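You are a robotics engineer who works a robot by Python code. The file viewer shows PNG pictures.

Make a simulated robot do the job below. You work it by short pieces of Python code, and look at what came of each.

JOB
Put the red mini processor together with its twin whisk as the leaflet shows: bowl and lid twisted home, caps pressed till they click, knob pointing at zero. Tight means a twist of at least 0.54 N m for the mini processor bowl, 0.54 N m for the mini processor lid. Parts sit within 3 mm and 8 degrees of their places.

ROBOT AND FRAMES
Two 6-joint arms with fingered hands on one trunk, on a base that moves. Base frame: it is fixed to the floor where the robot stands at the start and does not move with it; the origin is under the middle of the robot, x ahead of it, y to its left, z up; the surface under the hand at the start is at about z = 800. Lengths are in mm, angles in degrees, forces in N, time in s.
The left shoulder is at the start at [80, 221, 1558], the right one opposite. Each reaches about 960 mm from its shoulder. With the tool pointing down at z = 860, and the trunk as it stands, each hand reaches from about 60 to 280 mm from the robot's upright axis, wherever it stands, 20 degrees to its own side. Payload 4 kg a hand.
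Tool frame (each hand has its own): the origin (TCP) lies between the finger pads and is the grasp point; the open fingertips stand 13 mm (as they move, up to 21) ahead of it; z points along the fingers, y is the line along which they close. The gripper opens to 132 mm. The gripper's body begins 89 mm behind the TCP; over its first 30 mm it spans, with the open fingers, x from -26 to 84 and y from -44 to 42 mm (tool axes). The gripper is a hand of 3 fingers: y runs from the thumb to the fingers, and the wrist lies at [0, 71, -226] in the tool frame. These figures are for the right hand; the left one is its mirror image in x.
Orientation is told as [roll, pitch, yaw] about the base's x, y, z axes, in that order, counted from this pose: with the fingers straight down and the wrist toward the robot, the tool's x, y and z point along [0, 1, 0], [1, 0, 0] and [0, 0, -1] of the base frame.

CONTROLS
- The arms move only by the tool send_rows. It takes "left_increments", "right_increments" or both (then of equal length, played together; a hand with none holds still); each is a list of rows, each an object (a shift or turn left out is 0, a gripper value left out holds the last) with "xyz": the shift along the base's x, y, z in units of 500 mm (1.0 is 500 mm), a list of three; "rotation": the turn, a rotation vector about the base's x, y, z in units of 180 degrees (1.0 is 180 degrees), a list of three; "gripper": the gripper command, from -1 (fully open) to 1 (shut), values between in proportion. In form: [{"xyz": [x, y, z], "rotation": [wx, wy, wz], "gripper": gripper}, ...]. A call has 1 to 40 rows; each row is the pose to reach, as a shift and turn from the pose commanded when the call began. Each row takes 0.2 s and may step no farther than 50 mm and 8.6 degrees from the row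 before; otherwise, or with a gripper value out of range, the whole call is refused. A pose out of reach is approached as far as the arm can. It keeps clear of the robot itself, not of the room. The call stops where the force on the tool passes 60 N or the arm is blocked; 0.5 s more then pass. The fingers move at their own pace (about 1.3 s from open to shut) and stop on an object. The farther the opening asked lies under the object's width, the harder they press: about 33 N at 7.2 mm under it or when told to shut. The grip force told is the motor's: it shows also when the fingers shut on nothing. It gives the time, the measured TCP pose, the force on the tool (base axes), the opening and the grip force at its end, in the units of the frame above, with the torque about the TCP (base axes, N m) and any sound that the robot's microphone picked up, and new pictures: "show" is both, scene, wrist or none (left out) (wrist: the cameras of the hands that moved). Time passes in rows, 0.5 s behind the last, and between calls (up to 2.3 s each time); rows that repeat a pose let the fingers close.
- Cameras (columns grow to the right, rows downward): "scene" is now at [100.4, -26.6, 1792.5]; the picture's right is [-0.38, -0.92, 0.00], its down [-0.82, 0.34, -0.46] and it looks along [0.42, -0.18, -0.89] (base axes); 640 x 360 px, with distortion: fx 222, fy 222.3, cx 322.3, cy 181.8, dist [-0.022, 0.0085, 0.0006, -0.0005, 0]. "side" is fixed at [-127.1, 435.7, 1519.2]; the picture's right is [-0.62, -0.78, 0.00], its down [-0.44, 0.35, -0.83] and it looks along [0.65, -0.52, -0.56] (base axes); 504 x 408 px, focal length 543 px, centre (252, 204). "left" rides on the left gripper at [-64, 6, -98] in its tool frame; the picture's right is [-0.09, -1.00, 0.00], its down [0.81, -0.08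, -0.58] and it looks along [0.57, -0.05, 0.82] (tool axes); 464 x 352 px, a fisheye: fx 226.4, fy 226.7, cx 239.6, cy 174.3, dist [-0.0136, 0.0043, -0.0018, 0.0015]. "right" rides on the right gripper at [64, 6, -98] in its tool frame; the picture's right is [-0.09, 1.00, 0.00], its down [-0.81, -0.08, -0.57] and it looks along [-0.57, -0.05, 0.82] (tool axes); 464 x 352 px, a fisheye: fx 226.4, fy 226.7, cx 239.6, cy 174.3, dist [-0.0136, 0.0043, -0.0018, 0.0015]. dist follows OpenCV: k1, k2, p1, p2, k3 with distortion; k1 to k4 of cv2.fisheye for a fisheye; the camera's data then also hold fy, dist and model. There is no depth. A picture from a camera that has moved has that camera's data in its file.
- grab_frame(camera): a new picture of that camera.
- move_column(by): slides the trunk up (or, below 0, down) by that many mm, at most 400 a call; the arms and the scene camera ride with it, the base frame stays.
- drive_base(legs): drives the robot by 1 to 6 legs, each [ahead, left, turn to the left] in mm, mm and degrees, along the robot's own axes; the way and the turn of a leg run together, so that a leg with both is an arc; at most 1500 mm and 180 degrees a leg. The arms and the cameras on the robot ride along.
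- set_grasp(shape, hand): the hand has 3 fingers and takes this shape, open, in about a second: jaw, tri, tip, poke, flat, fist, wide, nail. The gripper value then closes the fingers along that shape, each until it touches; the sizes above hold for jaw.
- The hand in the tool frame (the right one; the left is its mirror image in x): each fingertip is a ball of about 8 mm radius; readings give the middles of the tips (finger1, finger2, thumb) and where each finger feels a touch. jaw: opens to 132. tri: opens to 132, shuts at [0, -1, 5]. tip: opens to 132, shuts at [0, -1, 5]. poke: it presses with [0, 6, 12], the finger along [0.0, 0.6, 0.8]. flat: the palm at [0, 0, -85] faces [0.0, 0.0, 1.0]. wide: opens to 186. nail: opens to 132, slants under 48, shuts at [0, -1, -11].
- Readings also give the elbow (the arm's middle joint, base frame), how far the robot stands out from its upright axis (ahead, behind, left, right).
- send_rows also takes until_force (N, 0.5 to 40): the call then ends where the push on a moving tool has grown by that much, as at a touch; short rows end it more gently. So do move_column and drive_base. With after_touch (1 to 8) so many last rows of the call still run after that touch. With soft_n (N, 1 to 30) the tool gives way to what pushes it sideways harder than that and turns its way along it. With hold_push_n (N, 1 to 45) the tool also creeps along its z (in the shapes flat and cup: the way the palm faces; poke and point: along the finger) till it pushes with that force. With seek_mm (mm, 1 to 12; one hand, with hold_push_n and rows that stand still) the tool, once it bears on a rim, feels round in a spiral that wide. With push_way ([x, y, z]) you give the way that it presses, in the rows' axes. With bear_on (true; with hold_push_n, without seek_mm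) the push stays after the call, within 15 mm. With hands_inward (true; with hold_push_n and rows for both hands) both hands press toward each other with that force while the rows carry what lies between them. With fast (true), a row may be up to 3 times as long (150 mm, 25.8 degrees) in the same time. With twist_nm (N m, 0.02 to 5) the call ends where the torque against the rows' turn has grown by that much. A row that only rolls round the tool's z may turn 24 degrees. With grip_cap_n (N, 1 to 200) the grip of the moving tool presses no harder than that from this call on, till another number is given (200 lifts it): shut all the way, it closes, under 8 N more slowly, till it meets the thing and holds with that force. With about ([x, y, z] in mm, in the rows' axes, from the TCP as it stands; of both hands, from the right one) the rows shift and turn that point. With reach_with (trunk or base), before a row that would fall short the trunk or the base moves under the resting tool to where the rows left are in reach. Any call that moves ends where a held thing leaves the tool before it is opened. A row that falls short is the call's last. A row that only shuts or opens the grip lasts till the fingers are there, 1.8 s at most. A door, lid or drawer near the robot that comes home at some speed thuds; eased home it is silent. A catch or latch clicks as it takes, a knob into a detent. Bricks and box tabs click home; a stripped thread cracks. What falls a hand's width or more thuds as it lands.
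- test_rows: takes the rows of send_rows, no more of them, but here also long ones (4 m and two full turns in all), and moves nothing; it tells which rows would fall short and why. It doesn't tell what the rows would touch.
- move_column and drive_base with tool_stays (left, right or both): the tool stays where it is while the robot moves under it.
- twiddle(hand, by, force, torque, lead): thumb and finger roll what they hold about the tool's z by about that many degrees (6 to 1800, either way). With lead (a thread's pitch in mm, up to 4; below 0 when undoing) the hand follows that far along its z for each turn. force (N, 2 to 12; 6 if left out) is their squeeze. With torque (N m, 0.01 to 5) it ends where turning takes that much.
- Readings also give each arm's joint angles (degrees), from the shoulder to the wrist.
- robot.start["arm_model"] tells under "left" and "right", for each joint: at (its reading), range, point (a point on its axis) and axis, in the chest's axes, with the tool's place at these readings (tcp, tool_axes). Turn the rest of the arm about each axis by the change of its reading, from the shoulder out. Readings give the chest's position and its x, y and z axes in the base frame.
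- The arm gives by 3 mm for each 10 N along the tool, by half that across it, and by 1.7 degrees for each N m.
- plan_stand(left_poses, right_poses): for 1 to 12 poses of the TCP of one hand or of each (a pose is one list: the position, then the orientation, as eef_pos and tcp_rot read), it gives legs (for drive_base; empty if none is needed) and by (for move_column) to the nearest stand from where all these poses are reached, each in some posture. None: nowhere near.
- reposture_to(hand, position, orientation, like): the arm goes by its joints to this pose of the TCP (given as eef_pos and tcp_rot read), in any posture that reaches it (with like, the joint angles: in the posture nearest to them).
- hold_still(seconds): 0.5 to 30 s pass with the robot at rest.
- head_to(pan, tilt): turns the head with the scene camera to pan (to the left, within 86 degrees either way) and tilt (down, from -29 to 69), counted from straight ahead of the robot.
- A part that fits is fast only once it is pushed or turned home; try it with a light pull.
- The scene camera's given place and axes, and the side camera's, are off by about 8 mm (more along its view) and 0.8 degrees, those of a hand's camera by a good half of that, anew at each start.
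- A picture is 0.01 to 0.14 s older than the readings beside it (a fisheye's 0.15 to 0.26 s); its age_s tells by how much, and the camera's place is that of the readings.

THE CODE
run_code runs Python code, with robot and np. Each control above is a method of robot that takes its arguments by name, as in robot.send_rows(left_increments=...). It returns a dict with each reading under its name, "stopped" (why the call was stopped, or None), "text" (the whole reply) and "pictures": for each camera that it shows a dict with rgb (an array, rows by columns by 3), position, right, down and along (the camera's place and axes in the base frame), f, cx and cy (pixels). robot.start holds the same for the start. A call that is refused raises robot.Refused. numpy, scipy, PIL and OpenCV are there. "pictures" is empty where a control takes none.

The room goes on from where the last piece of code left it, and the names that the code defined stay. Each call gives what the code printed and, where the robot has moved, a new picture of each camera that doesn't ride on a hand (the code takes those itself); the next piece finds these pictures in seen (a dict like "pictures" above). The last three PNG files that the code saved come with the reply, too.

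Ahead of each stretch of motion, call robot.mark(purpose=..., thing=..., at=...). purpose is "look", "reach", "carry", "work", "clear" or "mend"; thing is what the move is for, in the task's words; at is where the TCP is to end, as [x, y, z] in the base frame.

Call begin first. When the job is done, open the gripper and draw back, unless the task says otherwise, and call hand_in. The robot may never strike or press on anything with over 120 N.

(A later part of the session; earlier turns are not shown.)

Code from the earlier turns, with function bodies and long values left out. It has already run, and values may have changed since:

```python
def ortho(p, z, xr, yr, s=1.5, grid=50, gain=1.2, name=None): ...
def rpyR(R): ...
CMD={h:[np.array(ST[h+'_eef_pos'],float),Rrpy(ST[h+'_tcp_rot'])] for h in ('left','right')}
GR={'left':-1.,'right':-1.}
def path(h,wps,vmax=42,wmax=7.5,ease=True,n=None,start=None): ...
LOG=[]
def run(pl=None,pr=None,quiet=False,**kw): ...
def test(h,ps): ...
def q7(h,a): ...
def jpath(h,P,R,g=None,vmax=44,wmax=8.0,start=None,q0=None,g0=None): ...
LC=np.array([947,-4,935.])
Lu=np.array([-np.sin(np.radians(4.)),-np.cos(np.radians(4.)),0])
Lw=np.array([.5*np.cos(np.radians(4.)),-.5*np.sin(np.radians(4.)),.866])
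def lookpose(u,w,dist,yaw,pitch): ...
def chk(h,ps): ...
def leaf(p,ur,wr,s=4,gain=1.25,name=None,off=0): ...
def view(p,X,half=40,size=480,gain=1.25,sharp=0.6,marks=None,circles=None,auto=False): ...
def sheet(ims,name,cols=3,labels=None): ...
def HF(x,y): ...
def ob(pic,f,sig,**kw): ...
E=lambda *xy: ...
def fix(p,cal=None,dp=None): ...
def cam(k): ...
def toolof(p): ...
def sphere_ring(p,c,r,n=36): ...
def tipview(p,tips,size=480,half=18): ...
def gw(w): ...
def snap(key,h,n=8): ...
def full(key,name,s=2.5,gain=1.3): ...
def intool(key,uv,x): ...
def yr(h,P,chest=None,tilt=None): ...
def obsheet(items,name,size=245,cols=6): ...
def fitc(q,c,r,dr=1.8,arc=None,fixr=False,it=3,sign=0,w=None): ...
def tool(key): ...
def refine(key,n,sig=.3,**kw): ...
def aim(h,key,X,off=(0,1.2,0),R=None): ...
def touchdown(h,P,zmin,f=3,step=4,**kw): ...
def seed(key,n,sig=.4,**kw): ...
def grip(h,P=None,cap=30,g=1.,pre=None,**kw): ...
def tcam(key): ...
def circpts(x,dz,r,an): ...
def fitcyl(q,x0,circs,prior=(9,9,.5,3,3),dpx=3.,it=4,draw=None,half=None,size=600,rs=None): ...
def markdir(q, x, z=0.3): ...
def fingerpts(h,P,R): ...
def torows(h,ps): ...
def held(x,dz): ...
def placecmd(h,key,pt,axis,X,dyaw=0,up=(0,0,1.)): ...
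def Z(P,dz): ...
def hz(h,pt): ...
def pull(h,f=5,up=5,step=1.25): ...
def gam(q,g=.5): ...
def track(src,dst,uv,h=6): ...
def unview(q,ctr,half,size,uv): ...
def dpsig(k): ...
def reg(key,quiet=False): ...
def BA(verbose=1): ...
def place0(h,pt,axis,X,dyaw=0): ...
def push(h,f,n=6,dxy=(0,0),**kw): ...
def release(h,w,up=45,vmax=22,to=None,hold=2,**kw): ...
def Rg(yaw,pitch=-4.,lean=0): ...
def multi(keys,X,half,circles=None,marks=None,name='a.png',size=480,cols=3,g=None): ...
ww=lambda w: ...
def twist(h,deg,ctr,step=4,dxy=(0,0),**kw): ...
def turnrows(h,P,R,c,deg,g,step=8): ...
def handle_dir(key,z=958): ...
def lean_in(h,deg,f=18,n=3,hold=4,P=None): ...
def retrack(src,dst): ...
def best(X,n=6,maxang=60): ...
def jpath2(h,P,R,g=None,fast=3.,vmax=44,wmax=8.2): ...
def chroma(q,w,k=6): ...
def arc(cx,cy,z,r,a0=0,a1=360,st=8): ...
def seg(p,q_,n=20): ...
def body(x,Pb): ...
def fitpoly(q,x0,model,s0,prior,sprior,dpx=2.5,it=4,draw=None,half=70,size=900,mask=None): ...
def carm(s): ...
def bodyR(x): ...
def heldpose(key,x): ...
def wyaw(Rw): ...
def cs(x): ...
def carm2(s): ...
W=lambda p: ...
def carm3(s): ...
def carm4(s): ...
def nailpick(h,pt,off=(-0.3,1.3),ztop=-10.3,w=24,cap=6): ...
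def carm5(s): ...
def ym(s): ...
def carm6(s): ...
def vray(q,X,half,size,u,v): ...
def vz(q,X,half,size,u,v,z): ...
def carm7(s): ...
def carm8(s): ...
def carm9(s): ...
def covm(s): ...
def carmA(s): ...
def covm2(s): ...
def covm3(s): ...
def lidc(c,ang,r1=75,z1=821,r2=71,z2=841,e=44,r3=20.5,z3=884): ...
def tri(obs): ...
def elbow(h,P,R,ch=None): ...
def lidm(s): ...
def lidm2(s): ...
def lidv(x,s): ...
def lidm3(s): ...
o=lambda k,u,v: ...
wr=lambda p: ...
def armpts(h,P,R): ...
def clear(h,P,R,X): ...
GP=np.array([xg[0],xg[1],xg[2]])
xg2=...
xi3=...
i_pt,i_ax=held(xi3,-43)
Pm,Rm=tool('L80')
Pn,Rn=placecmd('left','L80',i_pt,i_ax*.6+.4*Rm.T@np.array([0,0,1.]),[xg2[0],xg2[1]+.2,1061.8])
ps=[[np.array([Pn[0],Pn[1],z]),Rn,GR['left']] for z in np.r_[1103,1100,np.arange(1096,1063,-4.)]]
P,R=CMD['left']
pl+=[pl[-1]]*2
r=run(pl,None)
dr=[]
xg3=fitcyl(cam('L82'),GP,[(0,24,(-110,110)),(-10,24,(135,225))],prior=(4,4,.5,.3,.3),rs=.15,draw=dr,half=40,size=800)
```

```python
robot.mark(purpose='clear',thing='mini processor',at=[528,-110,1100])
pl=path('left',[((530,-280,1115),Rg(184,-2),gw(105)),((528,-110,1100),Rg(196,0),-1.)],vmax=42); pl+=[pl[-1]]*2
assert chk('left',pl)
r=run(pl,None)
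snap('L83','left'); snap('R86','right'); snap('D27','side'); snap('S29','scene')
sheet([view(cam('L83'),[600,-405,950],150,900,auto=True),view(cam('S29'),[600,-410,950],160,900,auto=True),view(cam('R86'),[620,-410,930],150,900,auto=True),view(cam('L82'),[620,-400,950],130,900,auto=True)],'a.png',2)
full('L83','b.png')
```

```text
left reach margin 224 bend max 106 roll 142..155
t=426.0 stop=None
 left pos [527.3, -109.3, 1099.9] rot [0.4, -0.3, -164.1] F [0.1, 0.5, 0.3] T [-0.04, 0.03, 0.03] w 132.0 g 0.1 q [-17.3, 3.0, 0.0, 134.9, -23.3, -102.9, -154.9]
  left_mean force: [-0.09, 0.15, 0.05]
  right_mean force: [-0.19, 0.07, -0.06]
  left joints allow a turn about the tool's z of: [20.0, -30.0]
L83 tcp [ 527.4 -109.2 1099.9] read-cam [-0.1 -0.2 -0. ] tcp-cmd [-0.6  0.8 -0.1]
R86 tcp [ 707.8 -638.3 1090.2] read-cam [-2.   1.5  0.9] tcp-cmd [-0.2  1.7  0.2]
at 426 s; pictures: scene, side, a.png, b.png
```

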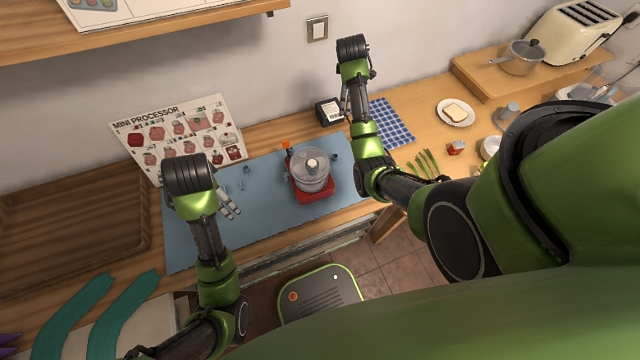

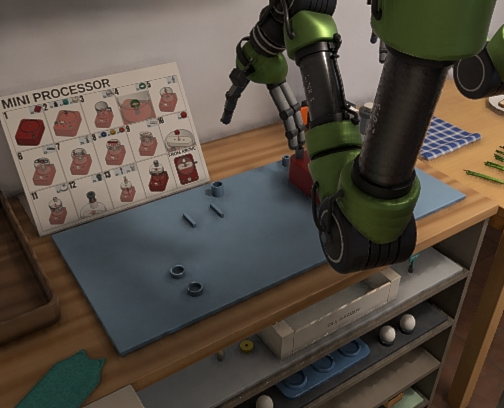

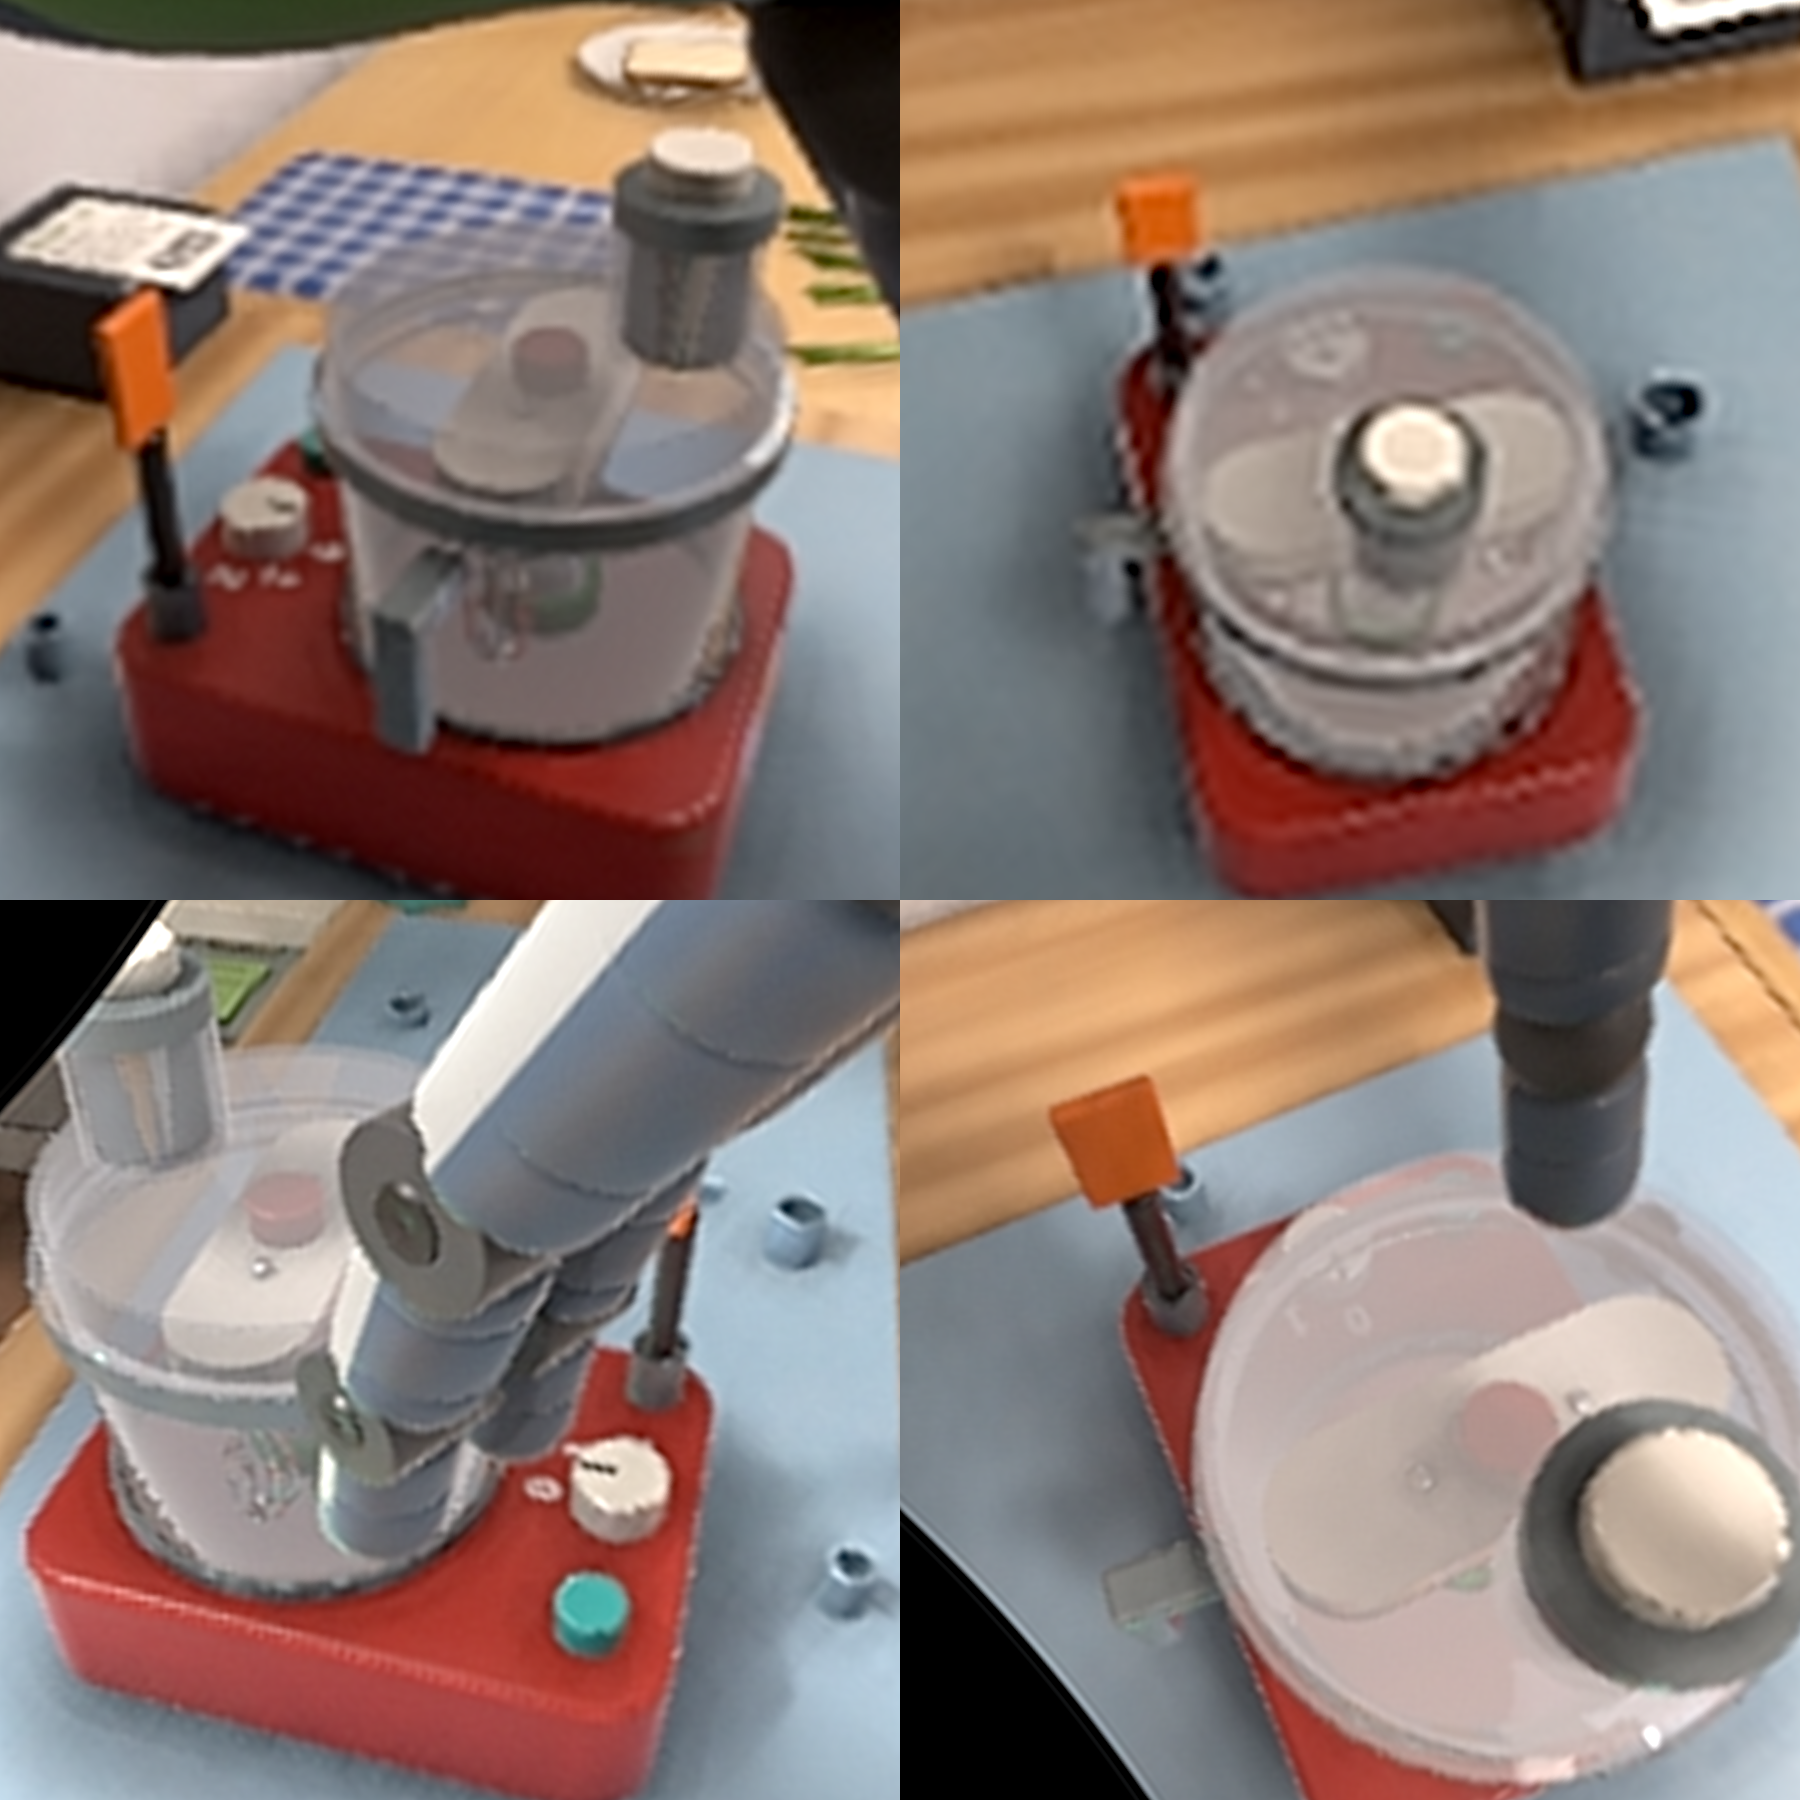

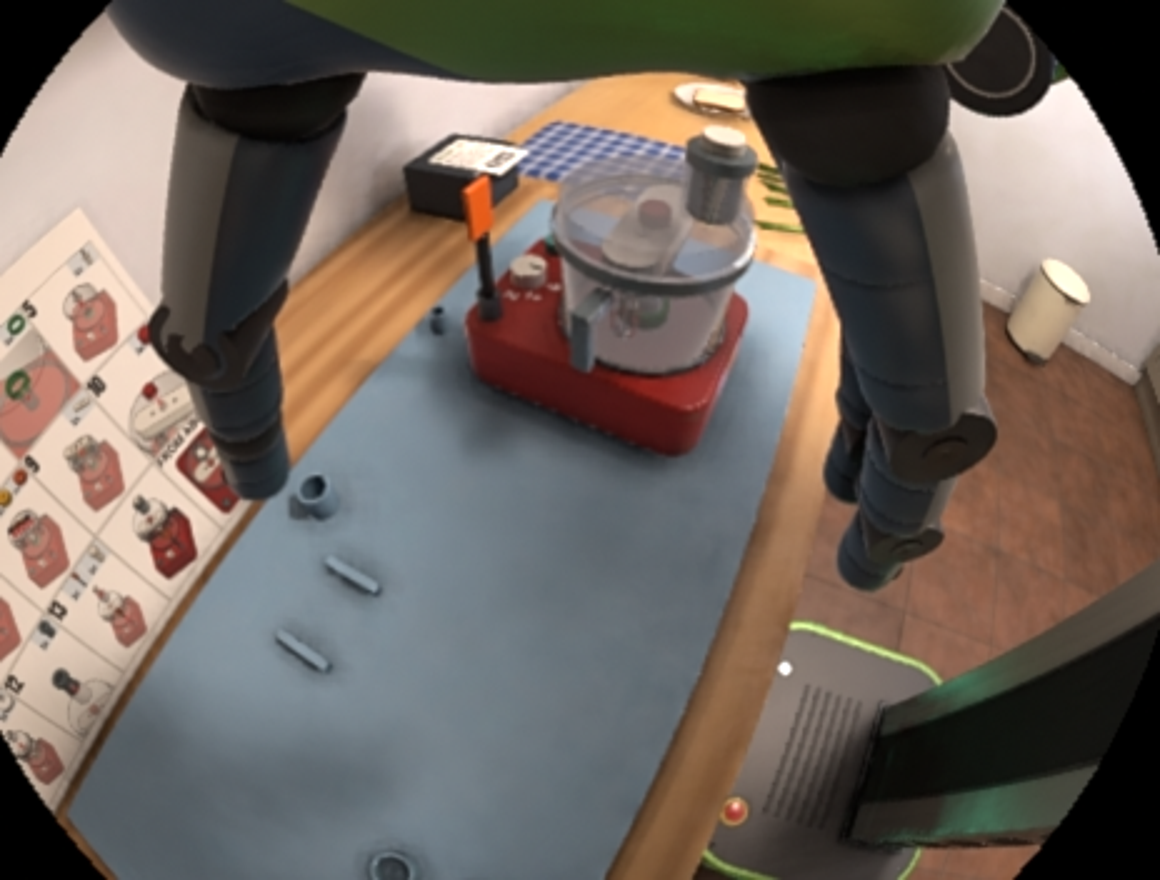

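```python
import re
for i,t in enumerate(LOG):
    for l in t.split('\n'):
        if re.search('heard|sound|crack|thud|click|snap',l): print(i,re.search(r'time_s: [\d.]+',t).group(0),l)
# knob direction from R80 (looked almost straight down on it)
q=cam('R80')
k1=ortho(q,895.8,(645,715),(-460,-390),s=10,grid=10); k2=ortho(q,882,(645,715),(-460,-390),s=10,grid=10)
ob('L82',HF,.7,redP=(452,605),d0=(346,625),d2=(322,654)) if False else None
X=[691,-368.5,955]
s1=view(cam('L82'),X,60,700,auto=True,marks=[[690.8,-368.4,z] for z in (906,967,1011)]); s2=view(cam('L83'),X,80,700,auto=True,marks=[[690.8,-368.4,z] for z in (906,967,1011)])
sheet([k1,k2,s1,s2],'a.png',2)
ks=[k for k in best(LC+Lu*120-Lw*60,n=8,maxang=50)]; print(ks, LC)
leaf(cam('L77'),(-220,220),(-150,150),s=3).save('b.png')
```

```text
10 time_s: 35.9 heard: snap
12 time_s: 39.4 heard: pop
13 time_s: 41.3 heard: snap
26 time_s: 68.2 heard: snap
36 time_s: 91.5 heard: snap
122 time_s: 355.2 heard: snap
['L58', 'L4', 'L5', 'L3', 'L50', 'L52', 'L51', 'R79'] [947.  -4. 935.]
at 426 s; pictures: a.png, b.png
```

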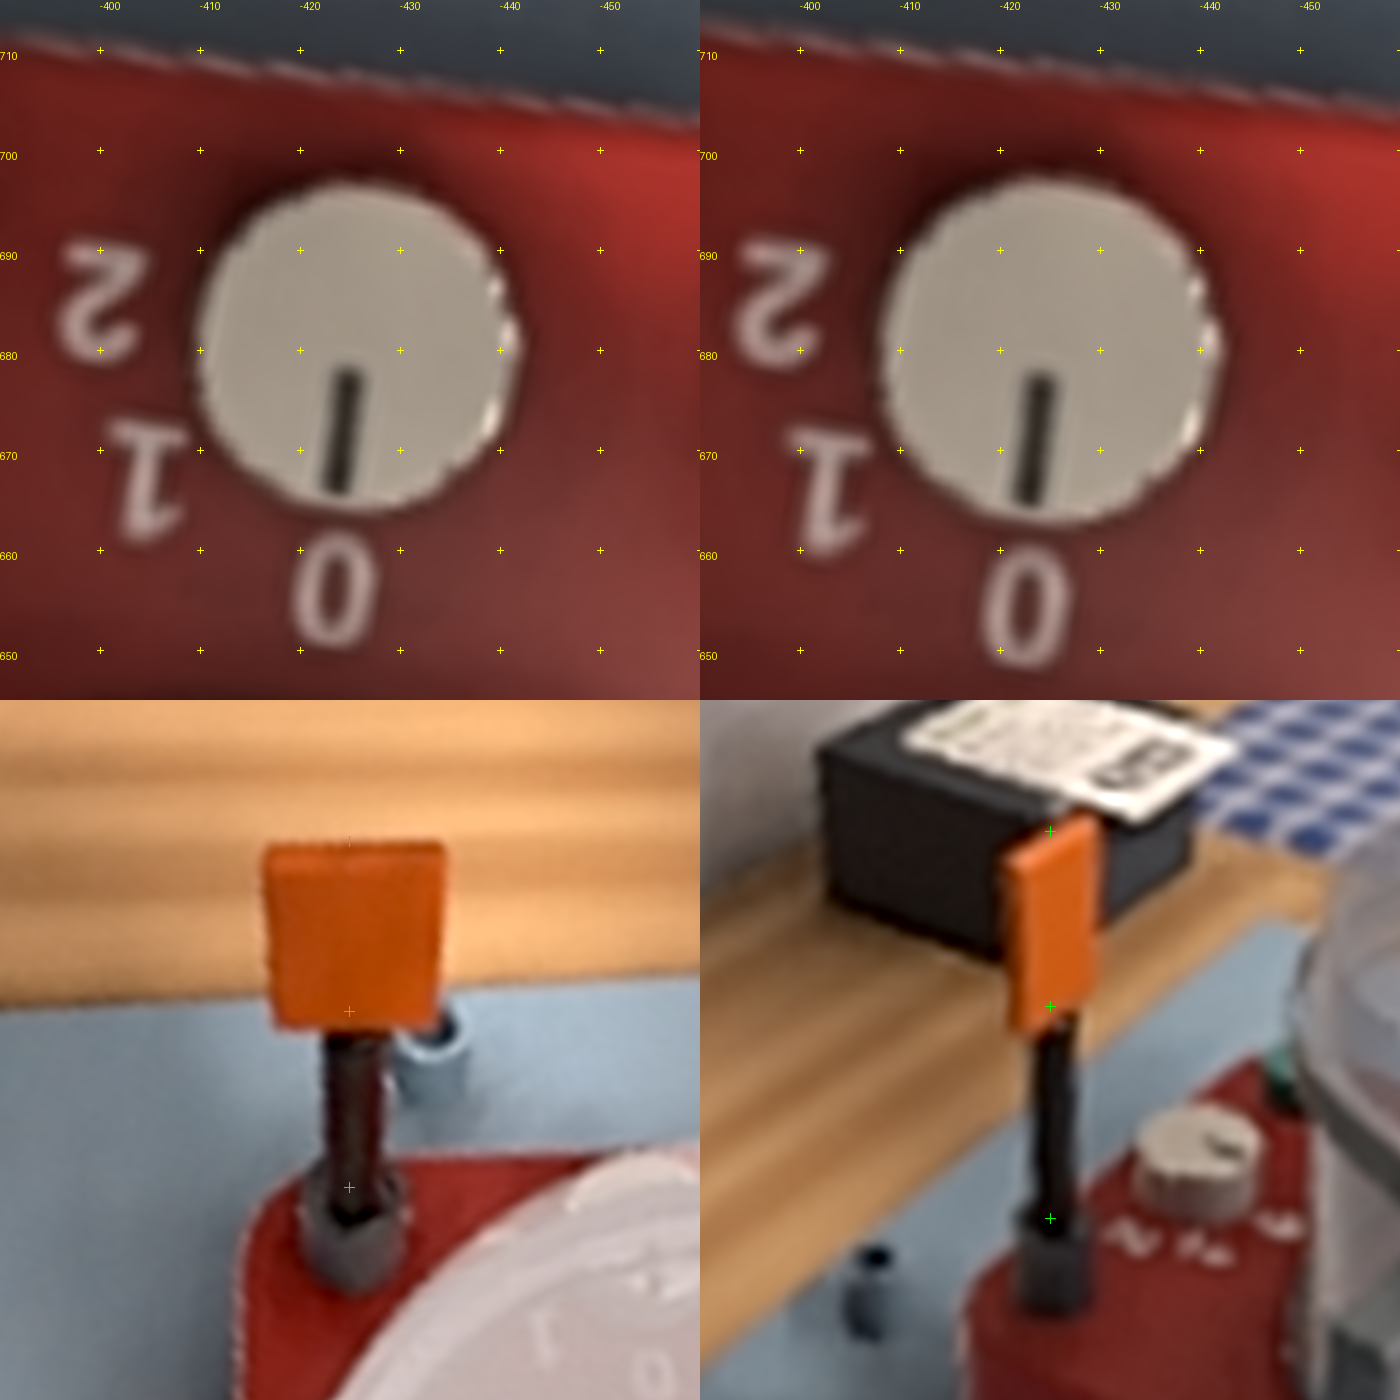

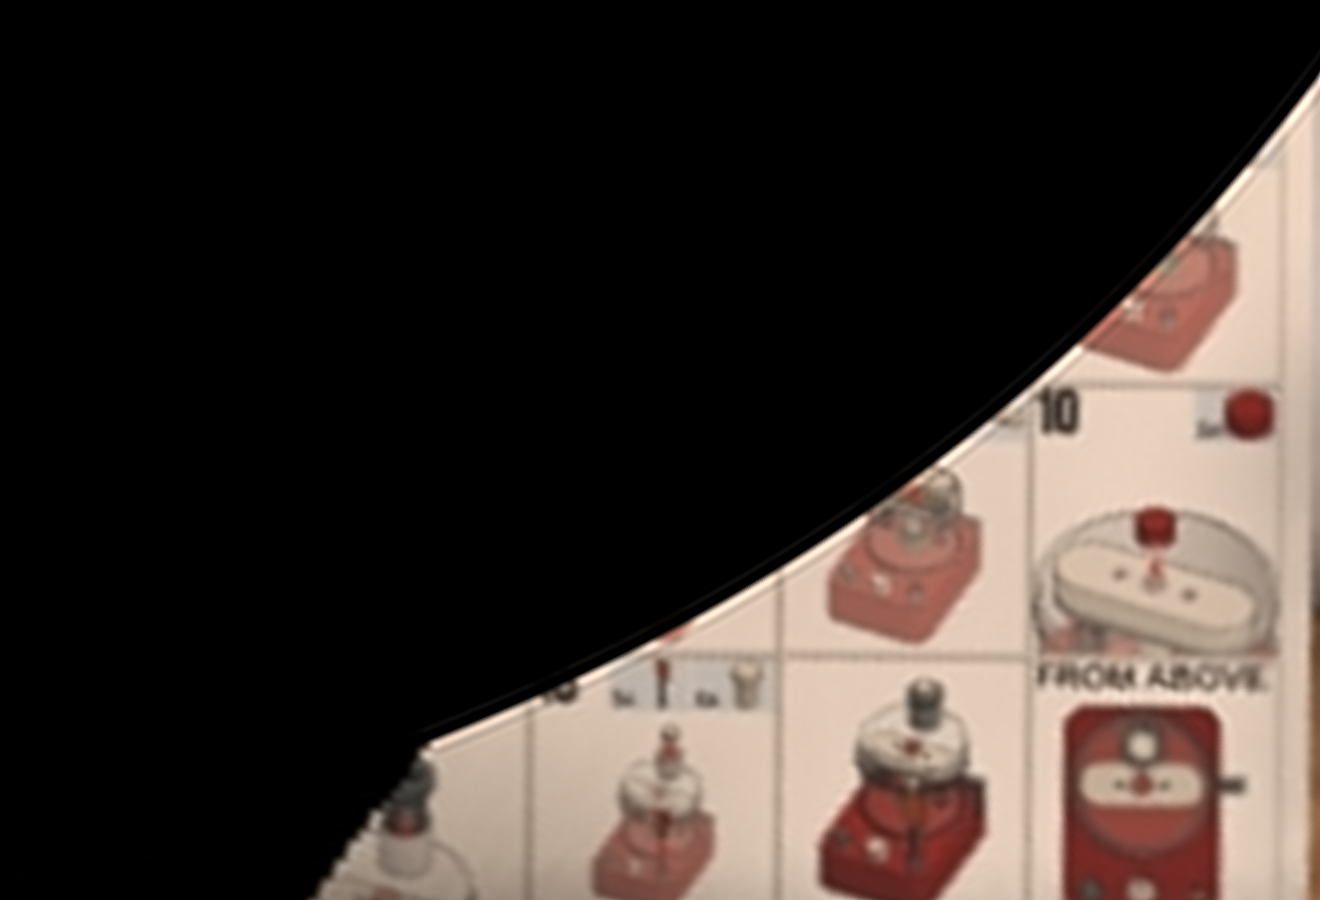

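Request:
hand_in()

```text
Handed in.
```

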